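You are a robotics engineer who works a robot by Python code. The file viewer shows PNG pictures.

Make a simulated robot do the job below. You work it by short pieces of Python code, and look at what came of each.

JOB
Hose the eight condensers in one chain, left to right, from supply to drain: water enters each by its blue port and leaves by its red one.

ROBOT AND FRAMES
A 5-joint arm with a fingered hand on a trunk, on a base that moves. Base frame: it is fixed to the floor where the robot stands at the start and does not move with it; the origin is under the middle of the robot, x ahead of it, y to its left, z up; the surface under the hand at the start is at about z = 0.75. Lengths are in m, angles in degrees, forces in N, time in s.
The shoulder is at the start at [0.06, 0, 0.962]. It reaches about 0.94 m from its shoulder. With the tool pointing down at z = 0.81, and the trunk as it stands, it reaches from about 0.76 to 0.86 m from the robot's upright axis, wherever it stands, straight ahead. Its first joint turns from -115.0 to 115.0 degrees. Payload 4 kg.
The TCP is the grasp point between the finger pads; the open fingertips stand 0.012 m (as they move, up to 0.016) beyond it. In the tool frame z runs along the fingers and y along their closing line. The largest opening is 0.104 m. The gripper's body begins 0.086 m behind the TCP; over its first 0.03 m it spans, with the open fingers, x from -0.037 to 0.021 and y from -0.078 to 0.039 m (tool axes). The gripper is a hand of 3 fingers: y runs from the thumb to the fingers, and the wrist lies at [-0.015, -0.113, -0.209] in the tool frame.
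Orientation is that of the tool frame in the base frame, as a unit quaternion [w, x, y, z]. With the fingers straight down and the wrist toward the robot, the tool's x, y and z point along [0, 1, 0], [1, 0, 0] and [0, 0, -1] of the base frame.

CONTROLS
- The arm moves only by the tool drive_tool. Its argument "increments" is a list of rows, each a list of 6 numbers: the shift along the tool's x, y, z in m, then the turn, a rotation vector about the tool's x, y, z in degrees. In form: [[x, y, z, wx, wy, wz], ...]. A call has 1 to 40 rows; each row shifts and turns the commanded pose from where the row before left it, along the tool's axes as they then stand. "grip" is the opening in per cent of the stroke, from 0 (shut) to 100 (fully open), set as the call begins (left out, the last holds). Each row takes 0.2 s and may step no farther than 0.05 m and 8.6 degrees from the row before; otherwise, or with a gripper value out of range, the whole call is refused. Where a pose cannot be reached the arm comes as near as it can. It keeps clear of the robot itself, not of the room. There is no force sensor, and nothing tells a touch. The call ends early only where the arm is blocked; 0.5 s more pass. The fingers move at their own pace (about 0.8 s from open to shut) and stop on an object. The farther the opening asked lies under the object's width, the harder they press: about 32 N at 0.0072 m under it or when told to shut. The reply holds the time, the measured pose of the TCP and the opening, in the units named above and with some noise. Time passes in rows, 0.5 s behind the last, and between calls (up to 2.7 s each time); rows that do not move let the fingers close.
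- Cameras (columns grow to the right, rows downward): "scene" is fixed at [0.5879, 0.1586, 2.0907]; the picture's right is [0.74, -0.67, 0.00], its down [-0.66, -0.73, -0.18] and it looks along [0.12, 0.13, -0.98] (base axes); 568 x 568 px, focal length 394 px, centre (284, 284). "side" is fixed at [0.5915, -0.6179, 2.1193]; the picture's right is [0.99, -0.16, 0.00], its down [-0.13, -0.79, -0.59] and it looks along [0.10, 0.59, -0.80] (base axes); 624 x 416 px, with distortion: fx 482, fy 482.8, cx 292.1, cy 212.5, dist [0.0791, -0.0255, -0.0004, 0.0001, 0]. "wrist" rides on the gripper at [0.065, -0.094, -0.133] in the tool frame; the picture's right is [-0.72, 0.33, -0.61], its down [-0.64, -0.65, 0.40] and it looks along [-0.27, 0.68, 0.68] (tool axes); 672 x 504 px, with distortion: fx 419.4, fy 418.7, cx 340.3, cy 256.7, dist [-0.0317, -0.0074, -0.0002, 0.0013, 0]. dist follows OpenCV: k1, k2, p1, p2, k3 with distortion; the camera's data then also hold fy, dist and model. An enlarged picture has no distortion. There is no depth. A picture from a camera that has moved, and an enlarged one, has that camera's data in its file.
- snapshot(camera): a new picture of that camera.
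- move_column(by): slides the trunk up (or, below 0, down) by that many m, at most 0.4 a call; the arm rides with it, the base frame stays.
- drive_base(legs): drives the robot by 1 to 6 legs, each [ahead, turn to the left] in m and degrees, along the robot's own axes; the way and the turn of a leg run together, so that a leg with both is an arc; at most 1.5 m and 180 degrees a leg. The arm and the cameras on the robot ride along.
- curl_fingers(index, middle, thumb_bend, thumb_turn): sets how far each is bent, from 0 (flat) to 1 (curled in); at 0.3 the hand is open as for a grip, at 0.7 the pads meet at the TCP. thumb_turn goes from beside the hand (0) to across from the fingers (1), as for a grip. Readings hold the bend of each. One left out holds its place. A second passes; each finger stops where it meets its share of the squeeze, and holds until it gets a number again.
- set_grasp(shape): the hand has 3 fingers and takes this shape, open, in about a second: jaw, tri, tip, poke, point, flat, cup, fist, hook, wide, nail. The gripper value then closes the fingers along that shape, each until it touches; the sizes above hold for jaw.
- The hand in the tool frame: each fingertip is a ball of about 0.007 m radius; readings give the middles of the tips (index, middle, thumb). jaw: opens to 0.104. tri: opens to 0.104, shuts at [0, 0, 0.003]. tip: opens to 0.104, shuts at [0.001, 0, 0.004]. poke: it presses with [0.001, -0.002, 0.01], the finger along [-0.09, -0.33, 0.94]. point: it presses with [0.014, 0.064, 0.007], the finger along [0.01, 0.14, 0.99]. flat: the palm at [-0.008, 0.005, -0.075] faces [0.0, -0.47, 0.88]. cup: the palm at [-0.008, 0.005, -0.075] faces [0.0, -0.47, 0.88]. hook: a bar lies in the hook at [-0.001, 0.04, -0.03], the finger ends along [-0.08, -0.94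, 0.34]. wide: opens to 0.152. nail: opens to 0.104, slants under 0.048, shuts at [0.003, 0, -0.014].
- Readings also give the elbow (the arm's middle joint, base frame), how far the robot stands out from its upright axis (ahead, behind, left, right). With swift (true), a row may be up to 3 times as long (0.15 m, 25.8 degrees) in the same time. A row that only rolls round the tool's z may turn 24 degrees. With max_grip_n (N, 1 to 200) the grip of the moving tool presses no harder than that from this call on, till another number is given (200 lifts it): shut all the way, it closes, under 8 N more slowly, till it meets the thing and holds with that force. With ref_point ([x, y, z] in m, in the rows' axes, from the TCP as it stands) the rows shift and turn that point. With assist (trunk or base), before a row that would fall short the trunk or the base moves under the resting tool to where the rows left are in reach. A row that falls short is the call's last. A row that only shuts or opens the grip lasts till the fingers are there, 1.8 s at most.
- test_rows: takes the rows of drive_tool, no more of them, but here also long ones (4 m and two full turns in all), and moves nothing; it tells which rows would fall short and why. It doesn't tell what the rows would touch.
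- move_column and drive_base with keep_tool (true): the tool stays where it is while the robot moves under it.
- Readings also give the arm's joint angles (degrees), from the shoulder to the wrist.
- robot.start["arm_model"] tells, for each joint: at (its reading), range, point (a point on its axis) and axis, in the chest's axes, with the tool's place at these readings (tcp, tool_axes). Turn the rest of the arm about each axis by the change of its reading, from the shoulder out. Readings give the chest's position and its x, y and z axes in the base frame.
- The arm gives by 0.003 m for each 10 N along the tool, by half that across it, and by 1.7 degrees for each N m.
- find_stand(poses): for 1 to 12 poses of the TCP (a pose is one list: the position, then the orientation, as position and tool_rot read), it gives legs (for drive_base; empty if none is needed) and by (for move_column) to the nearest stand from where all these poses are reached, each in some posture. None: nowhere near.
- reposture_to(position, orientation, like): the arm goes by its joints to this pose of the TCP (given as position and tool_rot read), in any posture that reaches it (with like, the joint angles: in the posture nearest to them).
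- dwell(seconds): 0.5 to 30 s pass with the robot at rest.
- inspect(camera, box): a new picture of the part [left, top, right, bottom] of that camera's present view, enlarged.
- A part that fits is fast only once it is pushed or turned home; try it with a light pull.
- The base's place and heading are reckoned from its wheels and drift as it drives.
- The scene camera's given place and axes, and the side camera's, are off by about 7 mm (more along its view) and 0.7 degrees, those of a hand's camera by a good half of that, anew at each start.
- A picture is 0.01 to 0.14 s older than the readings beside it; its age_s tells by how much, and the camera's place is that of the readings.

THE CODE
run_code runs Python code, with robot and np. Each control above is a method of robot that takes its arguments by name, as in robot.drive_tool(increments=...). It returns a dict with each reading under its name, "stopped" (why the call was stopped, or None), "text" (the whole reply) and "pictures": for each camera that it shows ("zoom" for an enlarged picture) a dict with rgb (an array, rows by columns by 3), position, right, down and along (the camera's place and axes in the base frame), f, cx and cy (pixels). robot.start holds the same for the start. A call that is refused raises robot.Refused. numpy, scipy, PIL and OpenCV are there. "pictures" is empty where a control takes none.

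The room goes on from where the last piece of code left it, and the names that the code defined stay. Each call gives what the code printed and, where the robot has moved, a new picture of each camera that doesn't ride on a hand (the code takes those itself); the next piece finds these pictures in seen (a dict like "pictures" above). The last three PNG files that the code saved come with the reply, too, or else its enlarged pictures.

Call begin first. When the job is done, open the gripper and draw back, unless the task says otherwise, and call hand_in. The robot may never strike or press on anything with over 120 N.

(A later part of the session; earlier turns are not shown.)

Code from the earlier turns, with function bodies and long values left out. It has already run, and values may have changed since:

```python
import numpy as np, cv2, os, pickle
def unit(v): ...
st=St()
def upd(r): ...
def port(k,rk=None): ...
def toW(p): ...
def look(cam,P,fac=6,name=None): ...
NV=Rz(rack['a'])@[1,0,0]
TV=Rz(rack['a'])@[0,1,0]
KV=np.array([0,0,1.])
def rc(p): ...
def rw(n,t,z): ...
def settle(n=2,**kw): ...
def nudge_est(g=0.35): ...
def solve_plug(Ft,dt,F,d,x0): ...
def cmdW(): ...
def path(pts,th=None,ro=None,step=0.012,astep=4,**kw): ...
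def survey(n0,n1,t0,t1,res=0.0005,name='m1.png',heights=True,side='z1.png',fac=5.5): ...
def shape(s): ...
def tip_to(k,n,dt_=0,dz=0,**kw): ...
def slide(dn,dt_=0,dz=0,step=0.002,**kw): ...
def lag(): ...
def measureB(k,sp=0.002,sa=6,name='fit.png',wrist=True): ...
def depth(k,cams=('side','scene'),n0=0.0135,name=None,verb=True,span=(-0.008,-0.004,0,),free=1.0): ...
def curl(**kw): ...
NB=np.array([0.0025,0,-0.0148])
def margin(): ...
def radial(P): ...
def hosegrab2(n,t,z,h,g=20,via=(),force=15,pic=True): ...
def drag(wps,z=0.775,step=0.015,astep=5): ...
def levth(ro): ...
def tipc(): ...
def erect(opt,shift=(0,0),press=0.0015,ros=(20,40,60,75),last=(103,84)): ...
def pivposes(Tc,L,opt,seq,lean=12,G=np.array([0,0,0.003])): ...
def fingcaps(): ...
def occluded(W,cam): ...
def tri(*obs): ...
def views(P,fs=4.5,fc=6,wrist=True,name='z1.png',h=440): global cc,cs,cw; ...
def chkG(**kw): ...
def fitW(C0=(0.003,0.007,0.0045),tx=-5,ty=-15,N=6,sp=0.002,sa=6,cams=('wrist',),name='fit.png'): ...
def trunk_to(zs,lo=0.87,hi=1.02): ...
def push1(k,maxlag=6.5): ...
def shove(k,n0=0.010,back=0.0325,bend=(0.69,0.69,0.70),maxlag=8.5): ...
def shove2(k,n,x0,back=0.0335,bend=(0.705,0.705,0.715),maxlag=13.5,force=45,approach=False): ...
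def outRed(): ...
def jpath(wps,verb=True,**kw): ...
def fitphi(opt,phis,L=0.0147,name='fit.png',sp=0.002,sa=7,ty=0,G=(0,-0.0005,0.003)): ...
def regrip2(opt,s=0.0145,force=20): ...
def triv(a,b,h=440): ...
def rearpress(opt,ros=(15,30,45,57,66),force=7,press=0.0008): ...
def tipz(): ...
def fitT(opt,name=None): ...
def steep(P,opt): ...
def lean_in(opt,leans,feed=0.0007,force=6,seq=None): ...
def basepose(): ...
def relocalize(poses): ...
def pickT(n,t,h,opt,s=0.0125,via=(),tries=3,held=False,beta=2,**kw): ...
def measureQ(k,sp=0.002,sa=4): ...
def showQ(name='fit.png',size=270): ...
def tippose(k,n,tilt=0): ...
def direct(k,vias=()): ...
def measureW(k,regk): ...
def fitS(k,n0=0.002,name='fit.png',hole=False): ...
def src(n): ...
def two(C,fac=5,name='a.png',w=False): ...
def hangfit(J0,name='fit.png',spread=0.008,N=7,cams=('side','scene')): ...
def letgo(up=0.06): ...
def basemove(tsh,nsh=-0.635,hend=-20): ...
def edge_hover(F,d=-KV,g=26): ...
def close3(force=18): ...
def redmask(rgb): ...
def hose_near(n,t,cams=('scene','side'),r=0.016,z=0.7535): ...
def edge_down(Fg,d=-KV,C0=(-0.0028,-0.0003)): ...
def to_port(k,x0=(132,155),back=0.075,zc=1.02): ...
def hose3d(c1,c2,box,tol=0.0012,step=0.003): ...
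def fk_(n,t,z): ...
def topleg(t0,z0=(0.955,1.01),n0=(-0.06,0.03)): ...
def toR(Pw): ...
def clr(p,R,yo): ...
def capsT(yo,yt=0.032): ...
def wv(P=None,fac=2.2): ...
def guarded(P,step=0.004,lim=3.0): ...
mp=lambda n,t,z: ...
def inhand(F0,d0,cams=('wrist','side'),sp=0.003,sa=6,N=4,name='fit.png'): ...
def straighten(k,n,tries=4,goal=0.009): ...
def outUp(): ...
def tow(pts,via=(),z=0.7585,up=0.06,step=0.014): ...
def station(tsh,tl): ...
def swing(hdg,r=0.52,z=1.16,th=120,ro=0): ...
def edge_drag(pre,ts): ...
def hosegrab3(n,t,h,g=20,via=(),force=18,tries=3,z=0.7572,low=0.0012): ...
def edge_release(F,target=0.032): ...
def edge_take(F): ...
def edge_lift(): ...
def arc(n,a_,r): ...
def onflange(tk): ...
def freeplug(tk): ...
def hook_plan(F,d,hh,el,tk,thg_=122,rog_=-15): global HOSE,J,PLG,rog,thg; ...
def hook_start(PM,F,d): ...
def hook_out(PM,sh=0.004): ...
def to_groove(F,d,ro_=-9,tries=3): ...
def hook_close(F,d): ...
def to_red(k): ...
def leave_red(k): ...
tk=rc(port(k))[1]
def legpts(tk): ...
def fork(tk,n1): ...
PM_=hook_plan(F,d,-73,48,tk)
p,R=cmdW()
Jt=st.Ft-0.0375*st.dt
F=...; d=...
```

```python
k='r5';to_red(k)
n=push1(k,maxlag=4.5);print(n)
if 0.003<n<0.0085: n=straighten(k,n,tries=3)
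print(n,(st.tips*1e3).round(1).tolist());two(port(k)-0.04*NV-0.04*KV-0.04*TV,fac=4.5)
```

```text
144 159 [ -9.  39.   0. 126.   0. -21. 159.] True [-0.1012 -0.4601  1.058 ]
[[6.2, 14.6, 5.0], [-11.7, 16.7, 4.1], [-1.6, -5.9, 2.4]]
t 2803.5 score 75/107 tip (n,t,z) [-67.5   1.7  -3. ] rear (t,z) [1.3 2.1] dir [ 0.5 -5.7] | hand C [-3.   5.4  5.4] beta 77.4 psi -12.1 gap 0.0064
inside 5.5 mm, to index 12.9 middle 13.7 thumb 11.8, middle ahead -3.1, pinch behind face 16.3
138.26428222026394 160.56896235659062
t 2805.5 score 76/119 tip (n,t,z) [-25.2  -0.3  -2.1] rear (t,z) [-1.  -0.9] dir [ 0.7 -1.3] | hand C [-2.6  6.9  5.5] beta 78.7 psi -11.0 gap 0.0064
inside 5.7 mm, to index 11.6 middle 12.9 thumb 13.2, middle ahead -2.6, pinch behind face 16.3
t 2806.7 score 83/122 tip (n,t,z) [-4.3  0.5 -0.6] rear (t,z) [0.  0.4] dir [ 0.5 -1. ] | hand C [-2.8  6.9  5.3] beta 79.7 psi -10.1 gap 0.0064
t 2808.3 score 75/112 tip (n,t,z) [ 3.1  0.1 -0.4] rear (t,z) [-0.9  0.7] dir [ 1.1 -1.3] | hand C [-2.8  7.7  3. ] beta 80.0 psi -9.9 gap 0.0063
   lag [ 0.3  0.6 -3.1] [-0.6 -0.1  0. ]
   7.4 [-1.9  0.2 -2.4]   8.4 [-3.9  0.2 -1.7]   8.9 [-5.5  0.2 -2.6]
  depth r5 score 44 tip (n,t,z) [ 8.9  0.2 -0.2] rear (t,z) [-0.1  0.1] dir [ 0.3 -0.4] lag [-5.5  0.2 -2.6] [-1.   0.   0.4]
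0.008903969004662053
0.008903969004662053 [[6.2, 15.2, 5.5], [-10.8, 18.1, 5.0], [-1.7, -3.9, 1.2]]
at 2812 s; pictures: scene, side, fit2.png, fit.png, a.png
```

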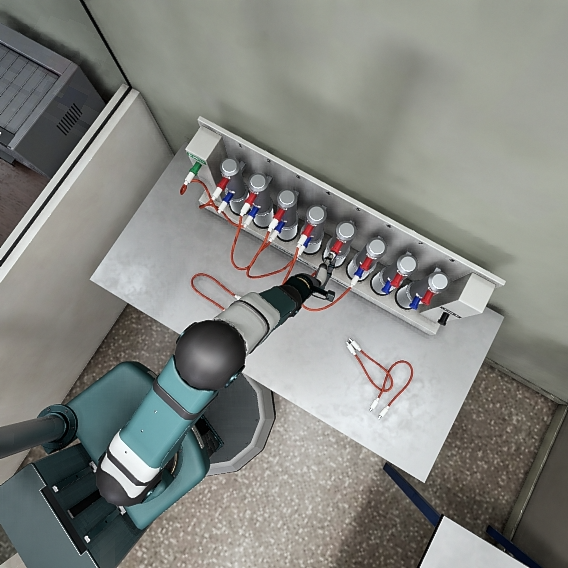

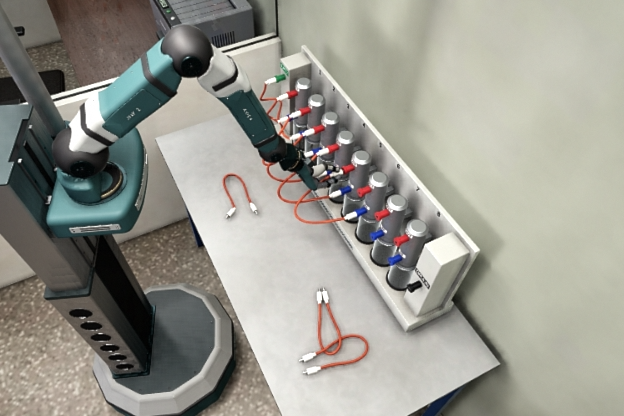

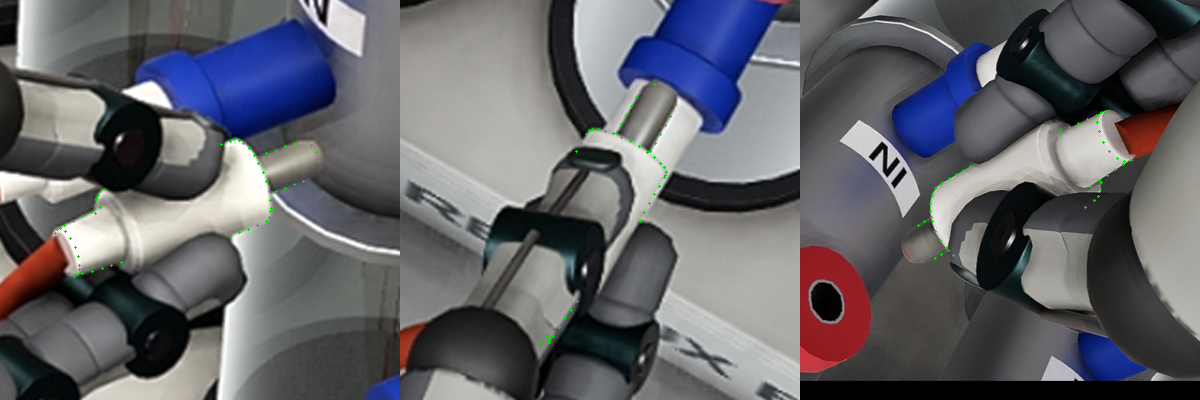

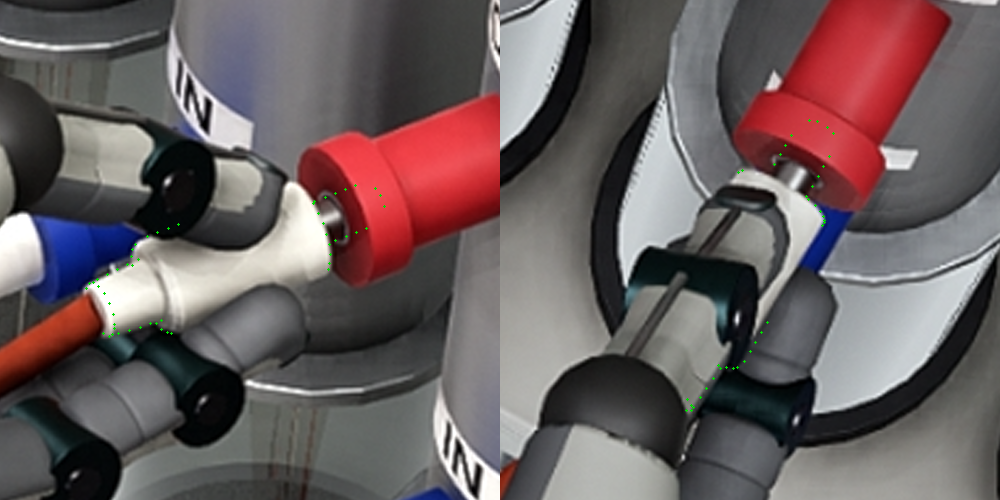

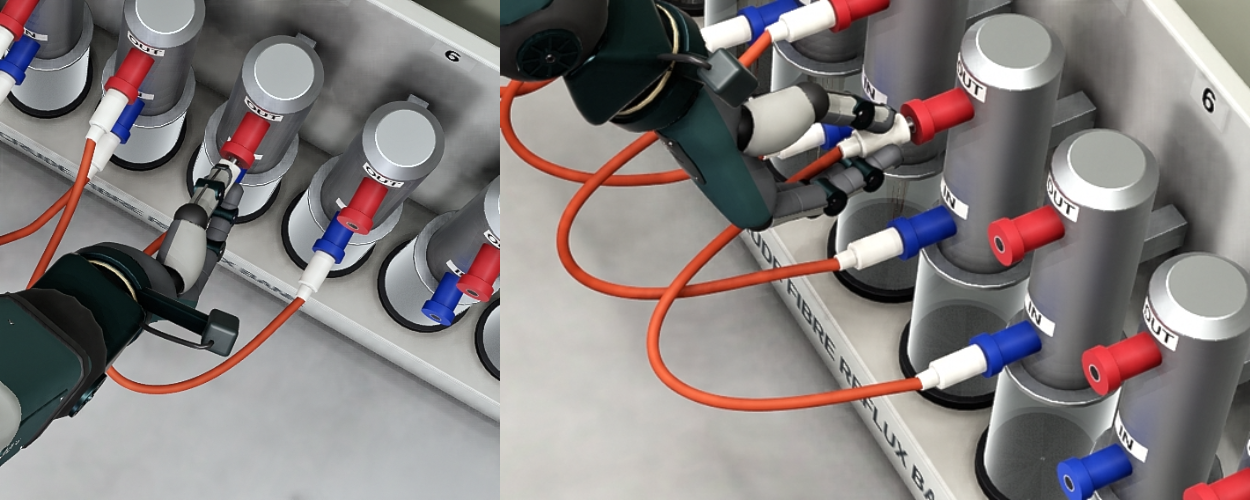

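```python
curl(index=0.56,middle=0.55,thumb_bend=0.60)
n=depth(k,n0=n,span=(0,),verb=True)
n=shove2(k,n,(st.cth,st.cro));print(n)
if n>0.0135:
    leave_red(k)
    for kk in ('r5','b6'): depth(kk,span=(0,))
```

```text
curl {'index': 0.56, 'middle': 0.55, 'thumb_bend': 0.6} [0.56, 0.55, 0.58, 1.0] [[5.9, 24.6, 4.1], [-10.7, 26.7, 4.1], [-7.1, -21.4, 1.3]] gap 0.0327 None
  depth r5 score 127 tip (n,t,z) [ 9.4 -0.   0.2] rear (t,z) [ 1.  -0.8] dir [-1.1  1.2] lag [ 0.2  0.5 -1.3] [-0.5 -0.2  0. ]
   curl {'index': 0.705, 'middle': 0.705, 'thumb_bend': 0.715} [0.68, 0.69, 0.69, 1.0] [[8.3, 7.9, 4.9], [-10.1, 6.1, 4.5], [-1.8, -7.3, 2.3]] gap 0.0024 None
   lag [ 0.7  0.7 -0.7] [ 0.5  1.  -1.1]
   9.4 [-2.3  1.2  0.2]   9.7 [-4.5  0.7  0.4]   11.7 [-4.1  0.2 -0.8]   12.1 [-5.   0.8 -0.4]   13.8 [-6.2  1.9 -0.4][[6.8, 7.2, 3.9], [-8.9, 9.4, 4.7], [-1.4, -8.6, 1.5]]
   curl {'index': 0.56, 'middle': 0.56, 'thumb_bend': 0.56} [0.56, 0.56, 0.57, 1.0] [[5.6, 25.8, 4.0], [-10.9, 25.2, 3.2], [-4.0, -25.9, 2.7]] gap 0.0375 None
  depth r5 score 150 tip (n,t,z) [14.  -0.1 -0.1] rear (t,z) [0.9 0.6] dir [-1.2 -0.8] lag [ 0.5 -0.4  0. ] [-0.5 -0.5 -0.1]
0.013975432195909637
  depth r5 score 163 tip (n,t,z) [13.9 -0.1 -0.1] rear (t,z) [0.6 0.9] dir [-0.8 -1.1] lag [0.5 1.8 1.8] [ 0.1 -0.2 -0.1]
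  depth b6 score 139 tip (n,t,z) [13.9 -0.8  1.2] rear (t,z) [ 1.7 -1.8] dir [-2.8  3.2] lag [0.5 1.8 1.8] [ 0.1 -0.2 -0.1]
at 2829 s; pictures: scene, side, fit2.png, fit.png
```

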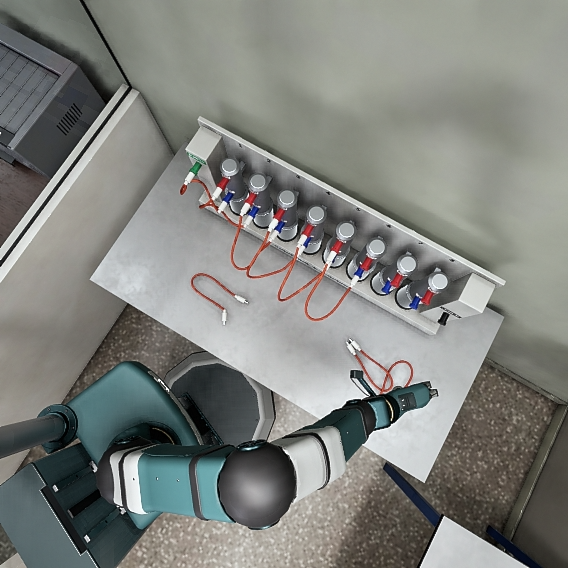

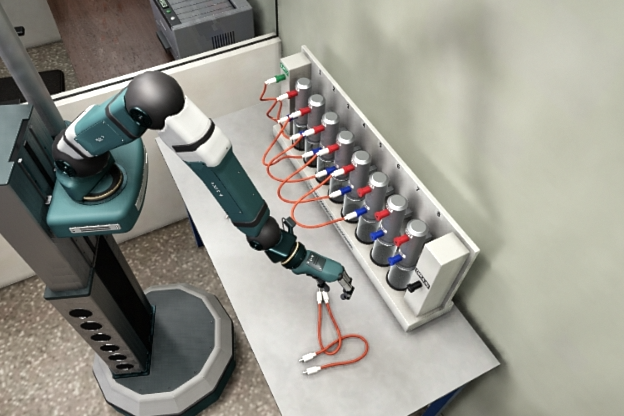

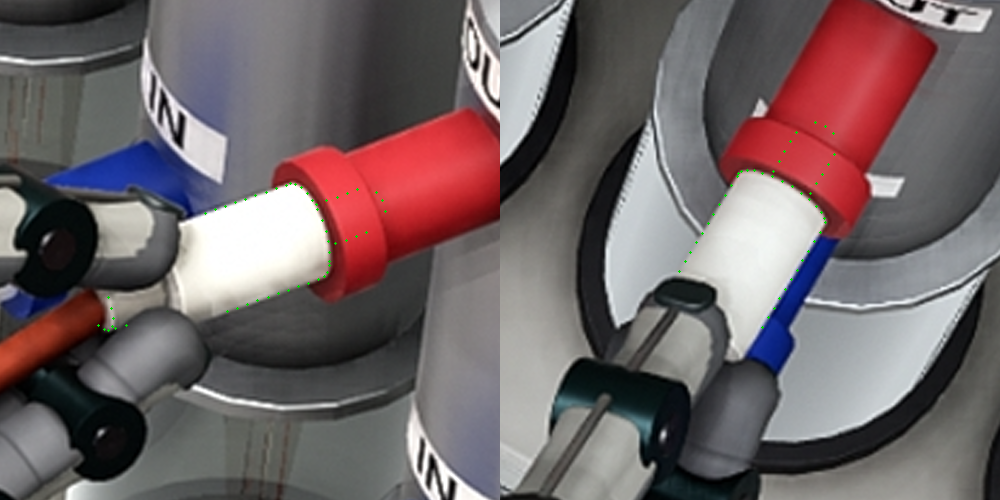

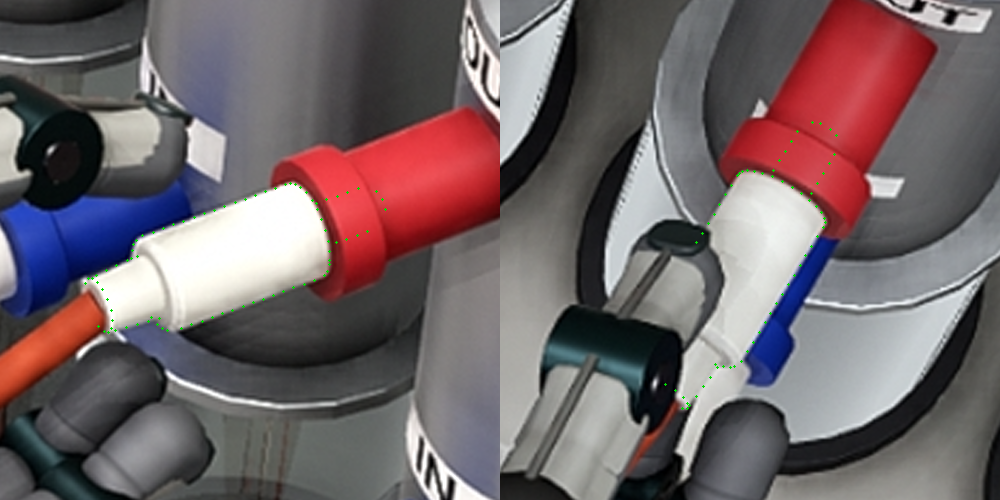

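```python
path([(rw(-0.28,-0.70,0.98),135,0),(rw(-0.29,-0.55,0.88),143,0),(rw(-0.29,-0.36,0.86),143,0)],step=0.03,astep=7)
n,t,h=hose_near(-0.273,-0.168)
ok=hosegrab3(n,t,h,via=[(rw(-0.28,-0.22,0.83),143,0)],low=0.0016);print(ok)
if ok:
    drag([(n,t,h),(-0.285,-0.25,92),(-0.285,-0.36,86),(-0.28,-0.47,82)],z=0.766,step=0.016);print((st.tips*1e3).round(1).tolist())
    two(rw(-0.26,-0.47,0.76),fac=3.5)
```

```text
scene [-0.2711 -0.1677] h 99 rel -17 width 6.5 len 7.8
rel -17 th 142 ro 17 x el 10 y el -0 hx 99 [-44.  88. 108. -54.] True (0.0035, 'hand[-8, -30, -14]', 'table')
lag 0.3 [-0.3 -0.2  1.7]
width 17.2
True
[[5.7, 4.5, -12.2], [-9.6, -1.6, -57.7], [2.8, -12.7, -14.1]]
at 2849 s; pictures: scene, side, w.png, a.png
```

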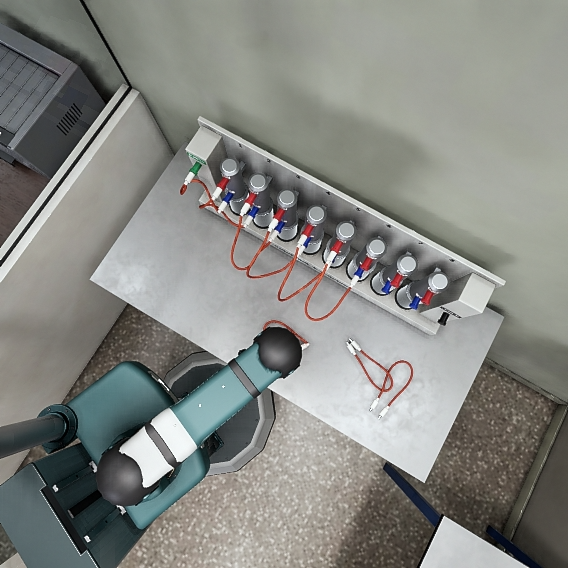

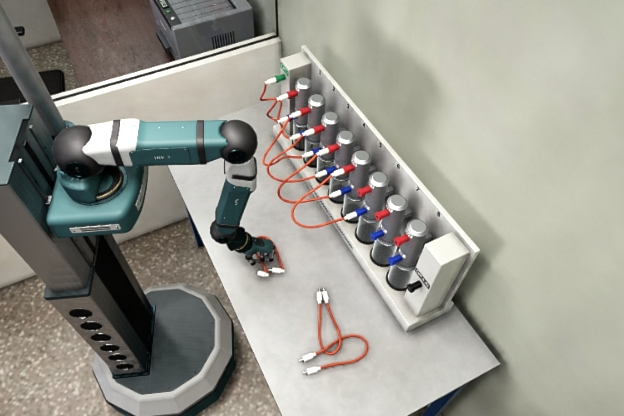

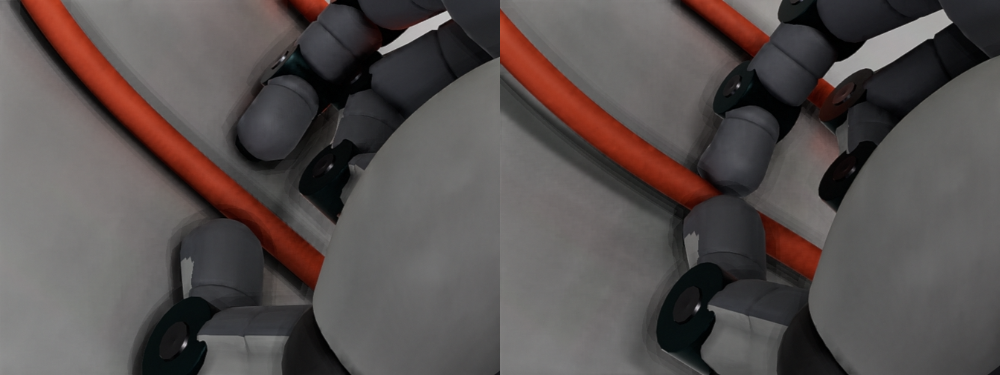

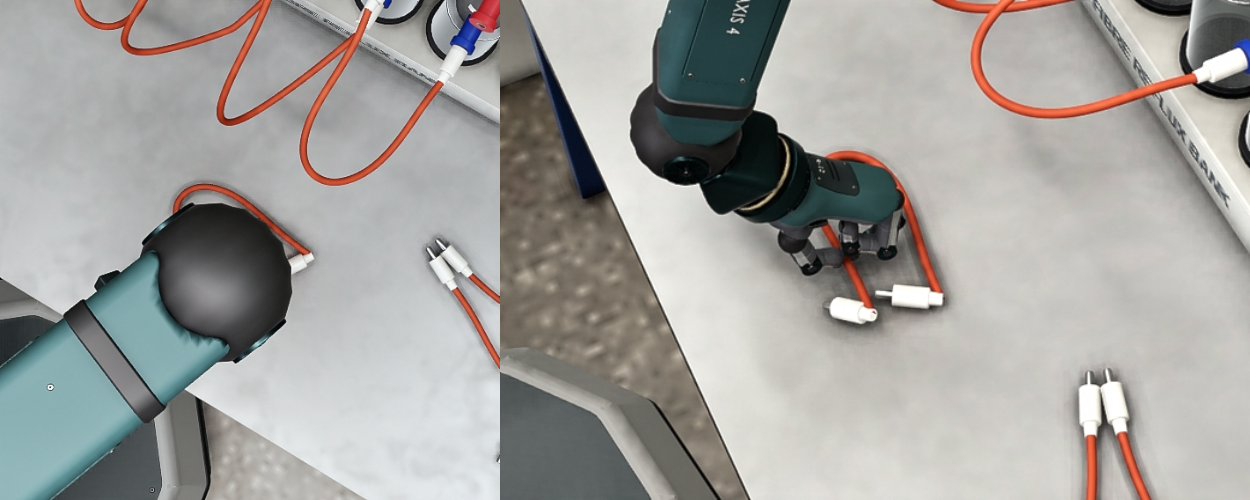

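```python
drag([(-0.275,-0.55,74),(-0.268,-0.52,76),(-0.278,-0.465,80)],z=0.764,step=0.014);letgo()
path([(rw(-0.27,-0.52,0.90),143,0),(rw(-0.25,-0.62,1.02),132,0),(rw(-0.20,-0.64,1.16),120,0)],step=0.03,astep=7)
station(-0.436,(-0.68,-0.80,-0.64))
survey(-0.44,-0.06,-0.98,-0.30,res=0.0007,side=None)
```

```text
chest [-0.6874 -0.3252  1.3199] heading -21.1 shoulder [-0.6315 -0.3468  1.3199]
chest [-0.6874 -0.3255  1.3199] heading -21.1 shoulder [-0.6314 -0.3471  1.3199]
chest [-0.6874 -0.3255  1.3199] heading -21.1 shoulder [-0.6314 -0.3471  1.3199]
chest [-0.6873 -0.3251  1.3199] heading -21.1 shoulder [-0.6313 -0.3467  1.3199]
chest [-0.6872 -0.3251  1.3199] heading -92.3 shoulder [-0.6896 -0.3851  1.3199]
chest [-0.6913 -0.4143  1.321 ] heading -20.3 shoulder [-0.6351 -0.4352  1.321 ]
chest [-0.6913 -0.4143  1.321 ] heading -20.3 shoulder [-0.6351 -0.4352  1.321 ]
holes ['b7', 'r7', 'b8', 'r8']
T [ 0.0065 -0.0021 -0.0006  0.6034] cost 1.7 views 1 tcp shift mm [ 2.4  3.4 -0. ] base [-0.6902 -0.4154  1.321 ]
holes ['b8']
T [ 0.0066 -0.0021 -0.0004  0.6166] cost 1.9 views 2 tcp shift mm [0.2 0.1 0.2] base [-0.6901 -0.4155  1.3212]
holes ['b7', 'r7', 'b8', 'r8']
T [ 0.0066 -0.0009 -0.0007  0.5549] cost 3.8 views 3 tcp shift mm [ 0.   0.4 -0.2] base [-0.6897 -0.4144  1.3209]
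chest [-0.6897 -0.4144  1.3209] heading -20.0 shoulder [-0.6333 -0.435   1.3209]
at 2882 s; pictures: scene, side, m1.png
```

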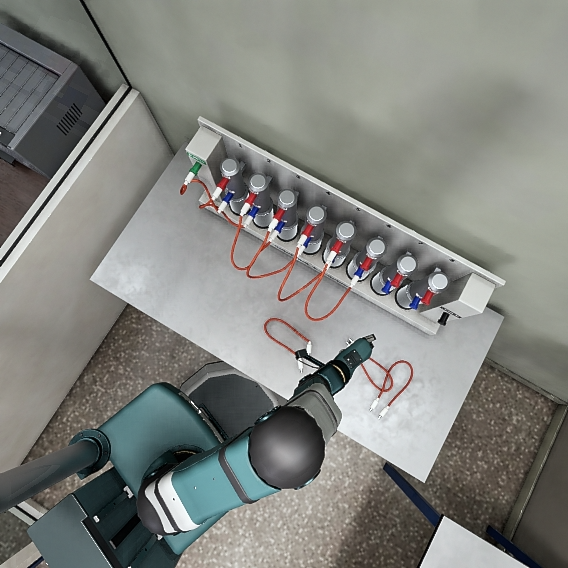

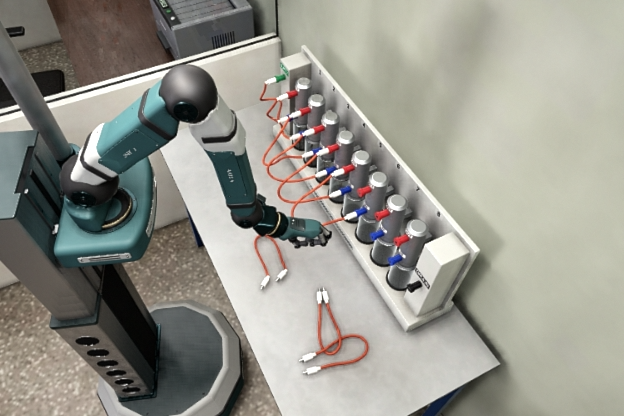

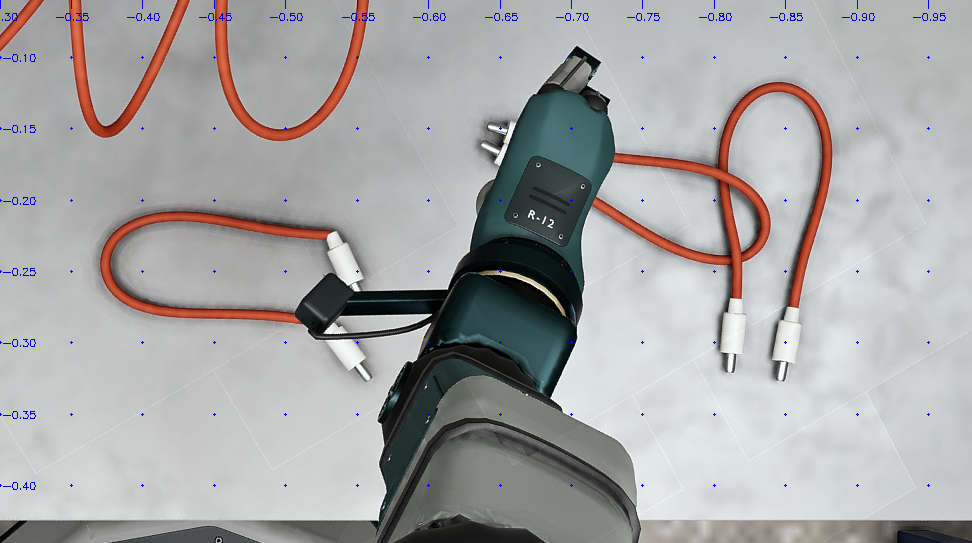

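```python
path([(rw(-0.26,-0.68,0.92),140,0),(rw(-0.27,-0.64,0.85),143,0)],step=0.03,astep=7)
survey(-0.36,-0.16,-0.60,-0.35,res=0.0005,side=None)
n,t,h=hose_near(-0.281,-0.465)
ok=hosegrab3(n,t,h,via=[(rw(-0.28,-0.52,0.83),143,0)],low=0.0016);print(ok)
if ok:
    drag([(n,t,h),(-0.265,-0.42,92),(-0.29,-0.40,95),(-0.335,-0.42,92),(-0.328,-0.52,85),(-0.322,-0.62,78),(-0.325,-0.70,70)],z=0.764,step=0.015);print((st.tips*1e3).round(1).tolist())
    two(rw(-0.30,-0.72,0.76),fac=4)
```

```text
scene [-0.2795 -0.465 ] h 88 rel 3 width 6.8 len 31.8
rel 3 th 143 ro -7 x el -4 y el -0 hx 88 [-13.  88. 114. -59.] True (0.0052, 'hand[6, -32, -14]', 'table')
lag 0.4 [0.  0.9 2. ]
width 16.8
True
[[3.7, 6.7, -13.8], [-7.5, -2.5, -59.5], [3.3, -9.7, -13.7]]
at 2900 s; pictures: scene, side, m1.png, w.png, a.png
```

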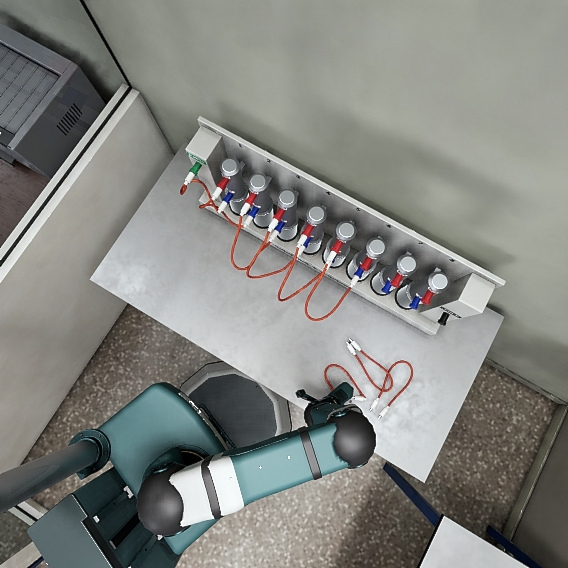

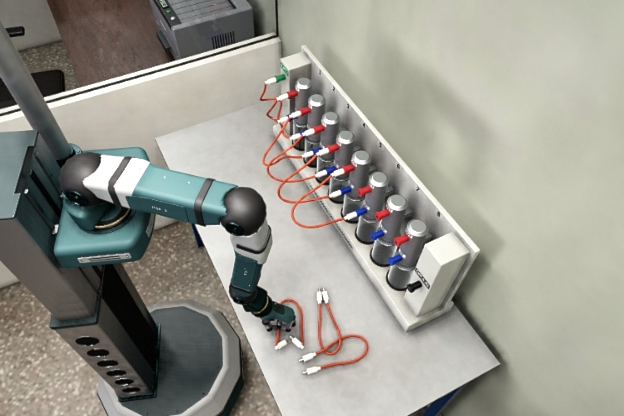

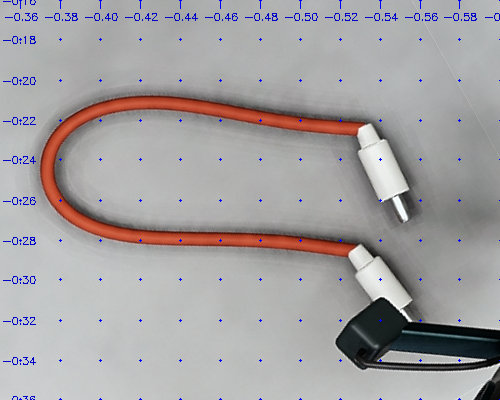

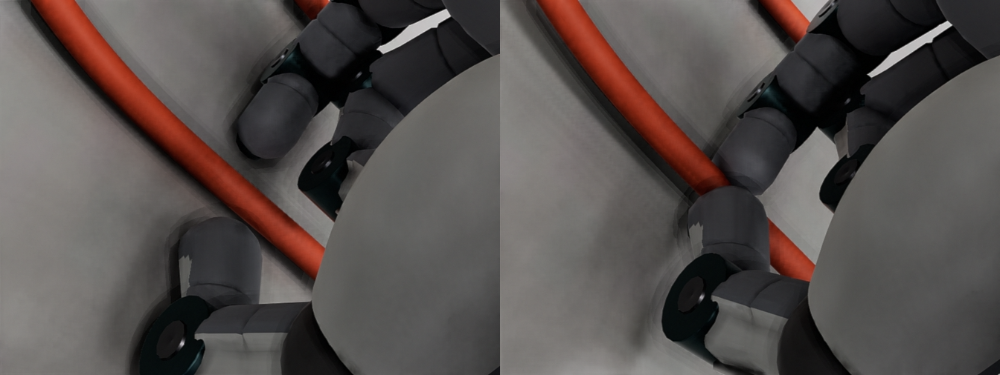

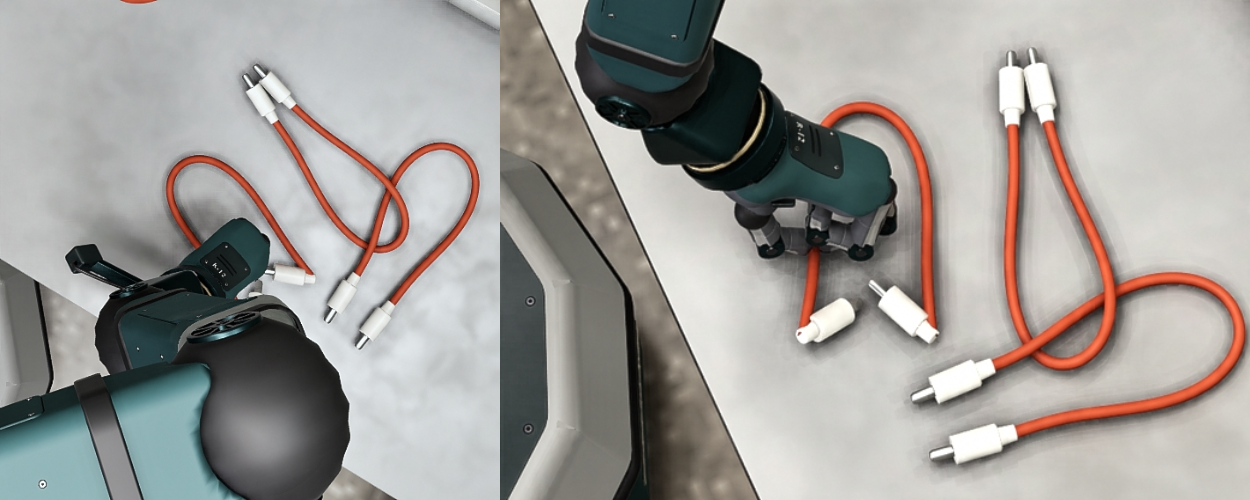

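```python
drag([(-0.36,-0.685,58),(-0.40,-0.668,46),(-0.436,-0.667,39)],z=0.764,step=0.013)
drag([(-0.404,-0.695,39)],z=0.760,step=0.008);upd(robot.dwell(seconds=4))
def hang1():
    p,R=cmdW();J0=p+R@NB-0.06*R[:,0];J0[2]=0.754
    F,d=hangfit(J0,spread=0.016,N=12,cams=('side',));c=look('side',F,3);v=unit(F-c['position']);F=F+v*((0.755-0.0375-F[2])/v[2]);print(rc(F));two(J0+0.05*NV);return F,d
F,d=hang1()
```

```text
score 88 F [-0.4649 -0.7238  0.7237] J [-0.4649 -0.7238  0.7612] (np.float64(-35.8), np.float64(-89.9))
[-0.4645 -0.7216  0.7175]
at 2908 s; pictures: scene, side, fit.png, a.png
```

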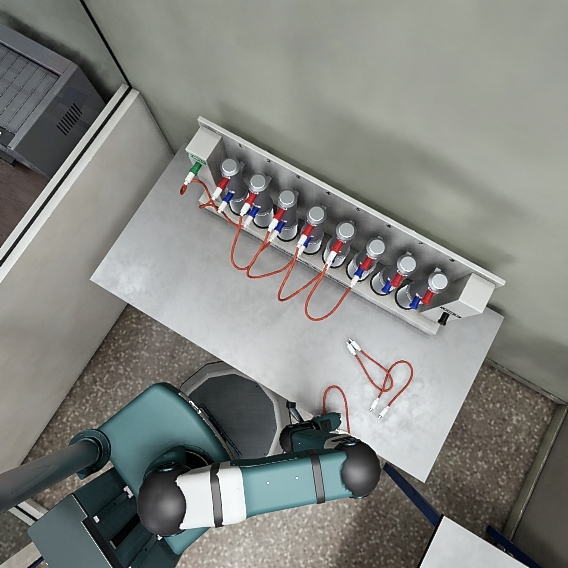

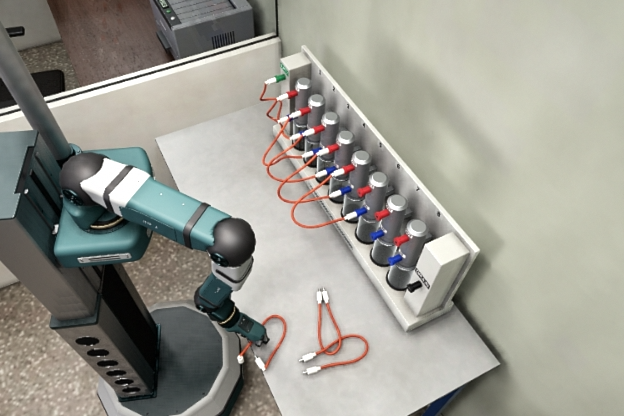

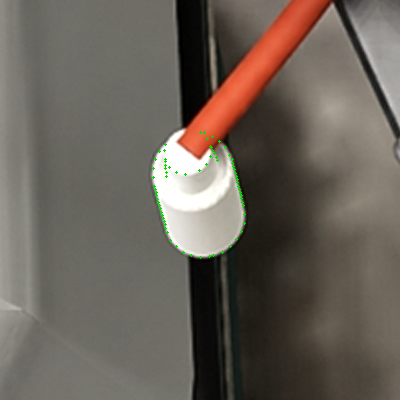

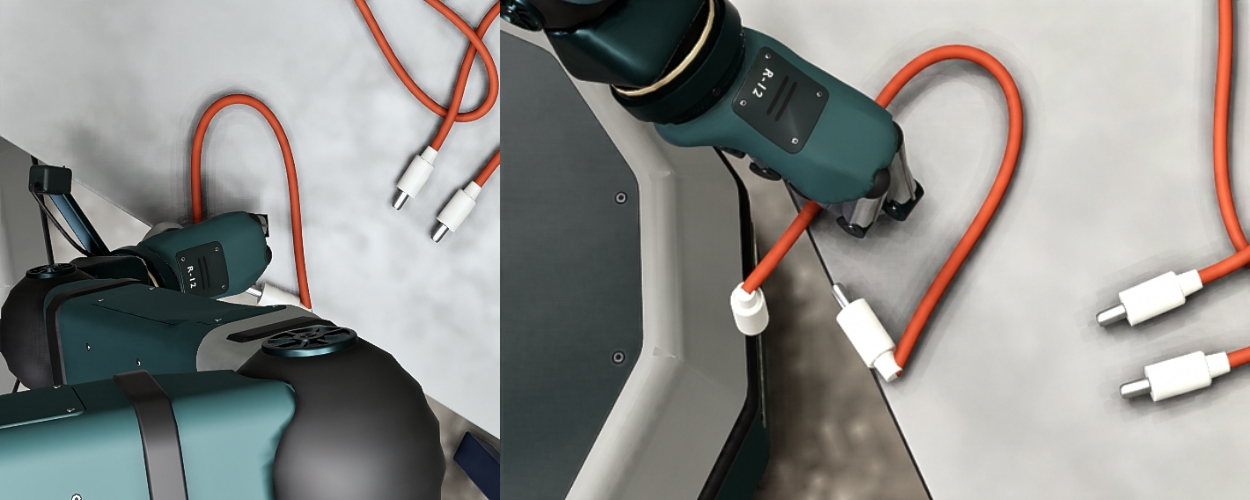

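```python
drag([(-0.378,-0.688,42),(-0.397,-0.676,41)],z=0.760,step=0.005);upd(robot.dwell(seconds=3))
F,d=hang1()
```

```text
score 90 F [-0.4558 -0.7085  0.7231] J [-0.4558 -0.7085  0.7606] (np.float64(-53.4), np.float64(-89.9))
[-0.4554 -0.7064  0.7175]
at 2914 s; pictures: scene, side, fit.png, a.png
```

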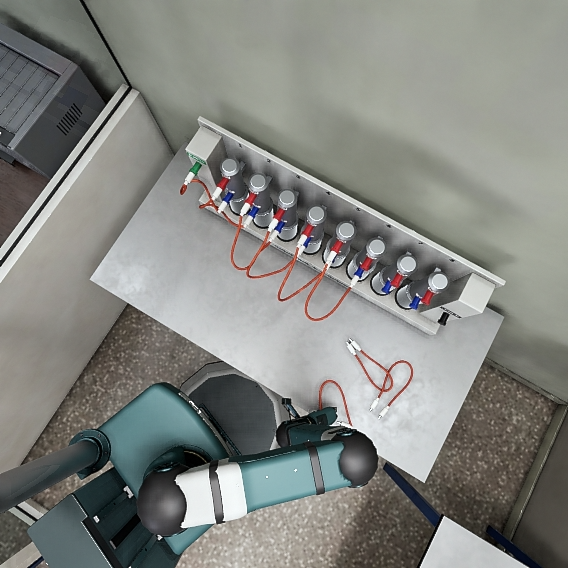

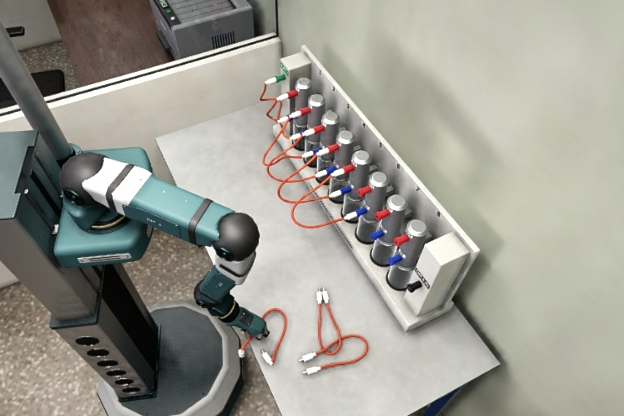

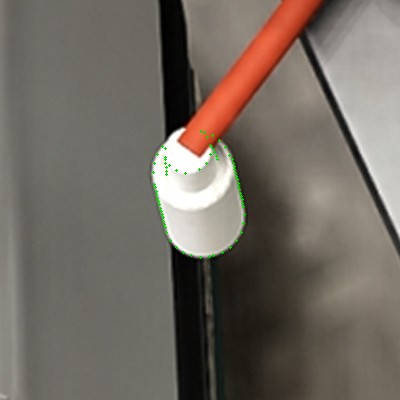

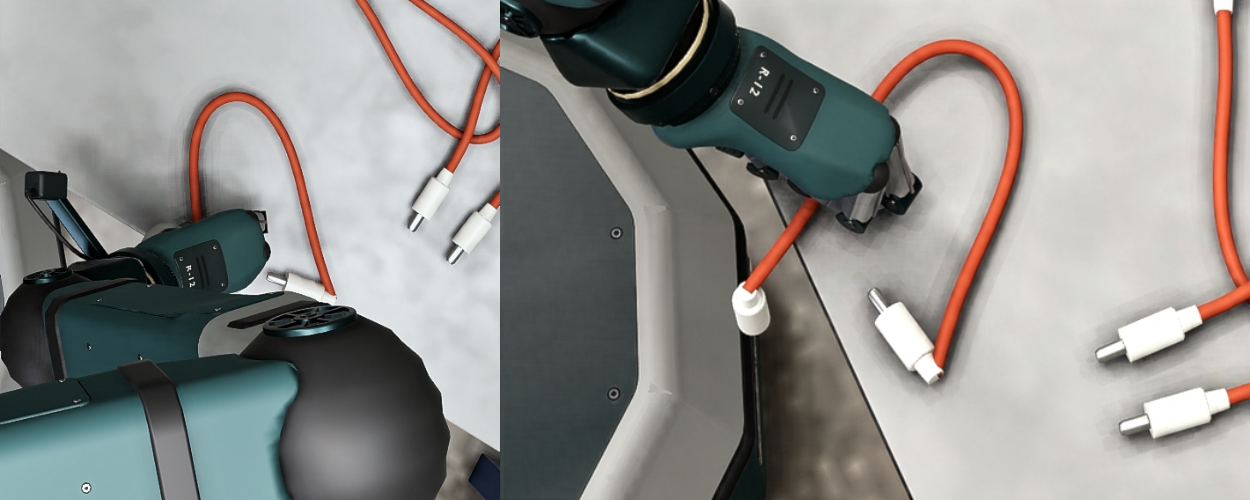

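```python
def edge_release(F,target=0.033):
    ov=-0.424-rc(F)[0];slide(ov-target,0,0,step=0.004)
    p,R=cmdW();z=(p+R@NB)[2];slide(0,0,0.7585-z,step=0.004);settle(2,grip=8,max_grip_n=7);settle(2,grip=20);upd(robot.dwell(seconds=1));slide(0,0,0.06,step=0.012)
    shape('jaw');n,t,_=rc(F);path([(rw(-0.36,t+0.10,0.84),143,0),rw(-0.33,t+0.19,0.84)],step=0.025,astep=7,grip=26,max_grip_n=18);upd(robot.dwell(seconds=1.0))
    st.occ=False;F,d=hangfit(rw(-0.424-target,t,0.754),spread=0.016,N=14);two(rw(-0.40,t,0.76));return F,d
F,d=edge_release(F)
```

```text
score 120 F [-0.4545 -0.711   0.7156] J [-0.4544 -0.7109  0.7531] (np.float64(-101.6), np.float64(-89.8))
at 2924 s; pictures: scene, side, fit.png, a.png
```

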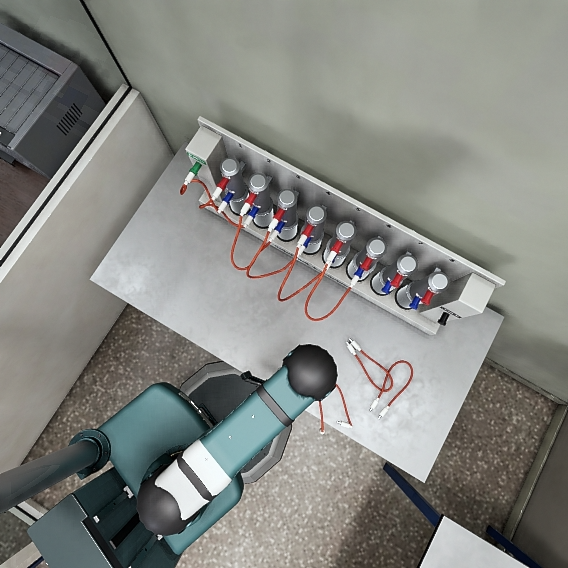

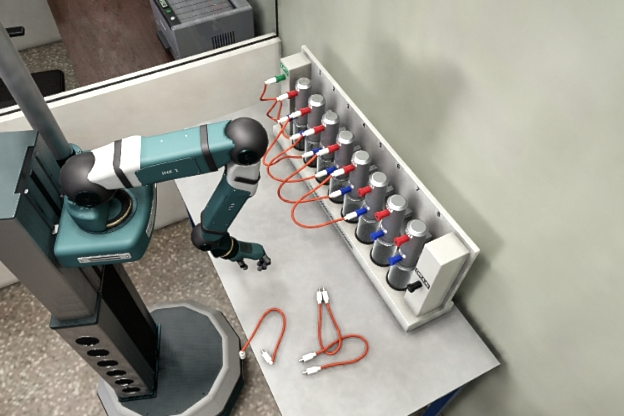

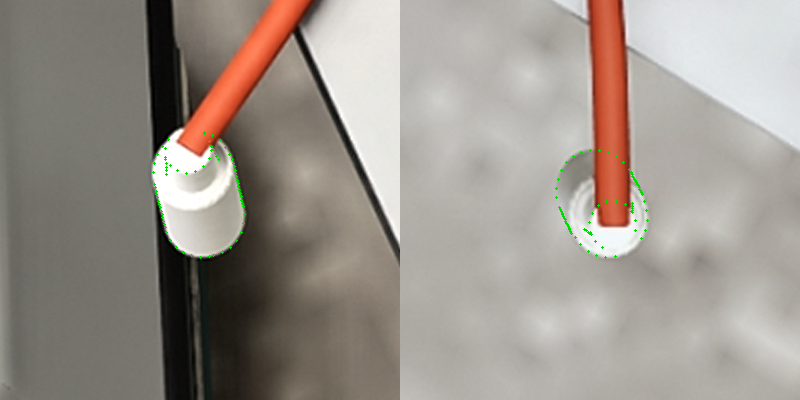

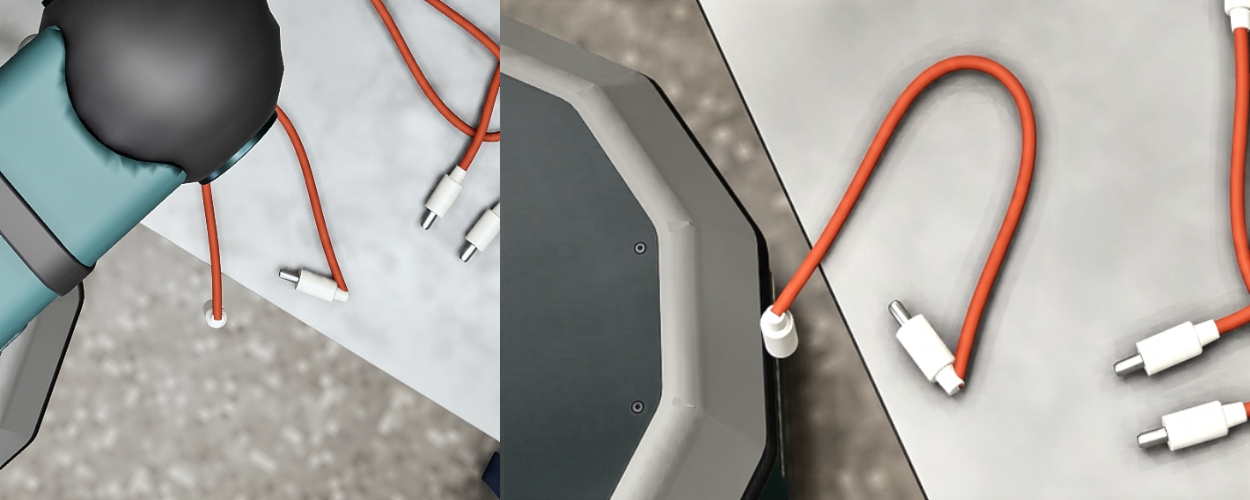

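```python
path([(rw(-0.42,-0.68,0.83),143,0)],step=0.03,astep=7)
edge_take(F)
```

```text
wrist score 66 diff [-0.8  0.6  0.9] depth -1.0 (np.float64(-101.1), np.float64(-89.6))
shift [-0.8  0.1] [[5.8, 20.8, 3.9], [-10.9, 20.6, 4.0], [-0.3, -20.8, 2.7]]
lag [-1.9  0.8  2.4] [-2.4 -0.   2.2] [-1.6  0.3  2.1]
  t 2931.0 score 48 C [-1.2  1.7  5.3] tilt x 0.4 y -0.1 tips [[6.0, 18.7, 4.4], [-11.3, 19.3, 4.3], [0.1, -19.8, 2.9]] gap 0.0239
recentred [1.6251 1.9949 0.    ] [-2.3  0.6  3.3]
   curl {'index': 0.66, 'middle': 0.66} [0.65, 0.66, 0.61, 1.0] [[6.9, 13.3, 4.2], [-11.3, 12.0, 3.7], [0.1, -19.8, 2.9]] gap 0.0187 None
   curl {'thumb_bend': 0.73} [0.61, 0.62, 0.71, 1.0] [[7.8, 16.8, 6.9], [-9.8, 15.8, 5.4], [1.1, -5.3, 2.9]] gap 0.0071 None
score 34 C [-3.7  6.1  4.6] tilt x -0.5 y -8.5 tip [-0.4534 -0.714   0.7008] [[7.8, 16.8, 6.9], [-9.8, 15.8, 5.4], [1.1, -5.3, 2.9]]
   inside 7.9 mm, to index 15.9 middle 11.5 thumb 12.5, middle ahead -0.9, pinch behind face 15.8
[-2.6 -0.4  2.2]
at 2935 s; pictures: scene, side, fit2.png, fit.png
```

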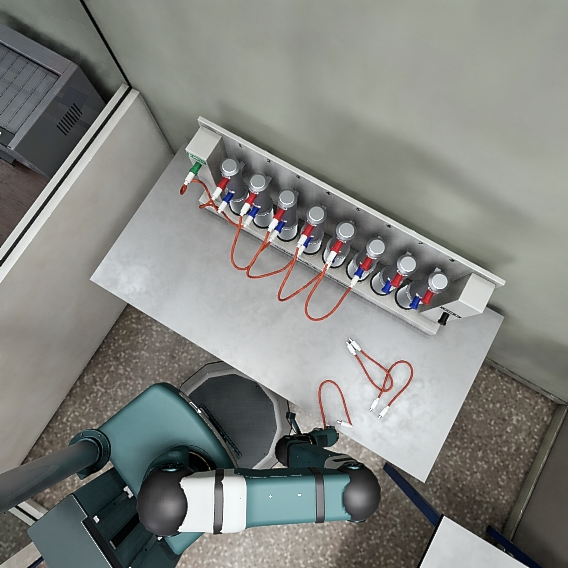

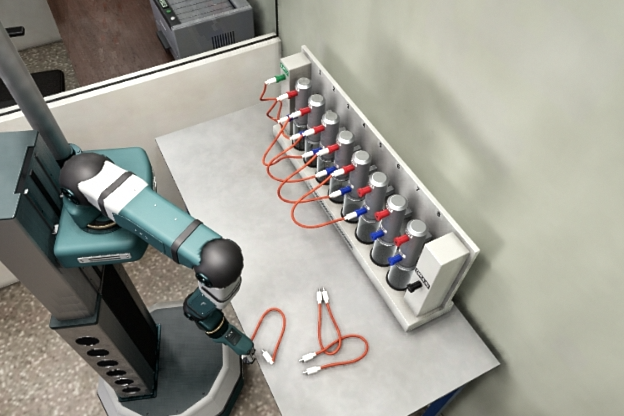

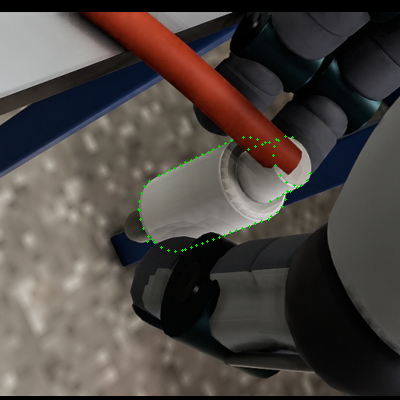

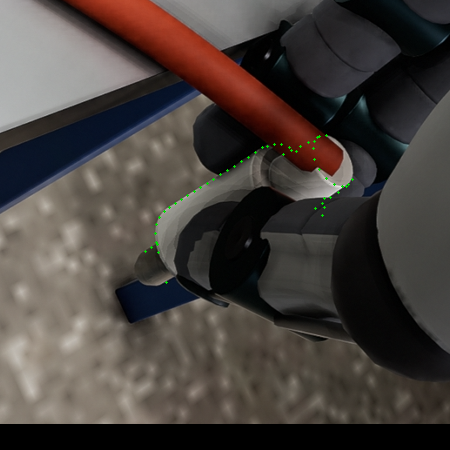

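```python
def to_port(k,x0=(132,155),back=0.065,zc=1.02):
    p_,th_,ro_,q_,ok=solve_plug(st.Ft,st.dt,port(k)-(back+0.014)*NV,NV,x0);print('port pose',round(th_),round(ro_),q_.round(),ok)
    if not ok: raise ValueError('no pose')
    n0,t0,z0=rc(toW(st.cp));tk=rc(port(k))[1];tm=min(tk-0.04,(t0+tk)/2)
    path([(rw(max(n0,-0.33),t0,0.93),143,0),(rw(-0.27,tm,zc),150,0),(rw(-0.25,tm,zc),172,0)],step=0.02,astep=5)
    path([(rw(-0.24,tm,zc),172,ro_)],step=0.02,astep=7)
    path([(rw(-0.19,(tm+tk)/2,zc),th_,ro_),p_+0.05*KV-0.015*NV,p_],step=0.015,astep=5);settle(2);nudge_est(0.4);print(st.worst,(st.tips*1e3).round(1).tolist())
edge_lift();k='b7';to_port(k);measureB(k,name='fit2.png');print(margin())
if st.sw>45:
    tip_to(k,-0.03,step=0.01);measureB(k);print(margin())
two(port(k)-0.05*NV-0.04*TV-0.05*KV,4)
```

```text
[[8.0, 14.9, 6.4], [-10.8, 16.9, 5.7], [-2.2, -3.7, 0.6]]
score 64 C [-3.6  7.9  5.4] tilt x -1.2 y -16.3 tip [-0.3963 -0.6829  0.8089] [[8.0, 14.9, 6.4], [-10.8, 16.9, 5.7], [-2.2, -3.7, 0.6]]
   inside 7.0 mm, to index 13.6 middle 11.4 thumb 12.5, middle ahead -0.8, pinch behind face 17.3
port pose 140 154 [  2.  59.   0. 113.   0. -32. 154.] True
(0.0986, 'hand[-8, -30, -14]', 'b6') [[8.0, 14.9, 6.4], [-11.2, 17.8, 5.4], [-1.3, -3.3, -0.6]]
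t 2952.9 score 68/118 tip (n,t,z) [-59.7  -1.6  -3.2] rear (t,z) [-2.1 -4.1] dir [0.6 1. ] | hand C [-3.1  9.  10.7] beta 72.6 psi -17.4 gap 0.007
inside 8.0 mm, to index 11.7 middle 10.7 thumb 15.2, middle ahead -0.8, pinch behind face 21.9
t 2954.9 score 77/122 tip (n,t,z) [-31.3  -0.4  -0.3] rear (t,z) [-0.4  0.2] dir [-0.  -0.5] | hand C [-2.6  9.5  9.5] beta 73.1 psi -16.8 gap 0.007
inside 7.6 mm, to index 11.3 middle 11.0 thumb 15.3, middle ahead -0.7, pinch behind face 20.6
at 2955 s; pictures: scene, side, fit2.png, fit.png, a.png
```

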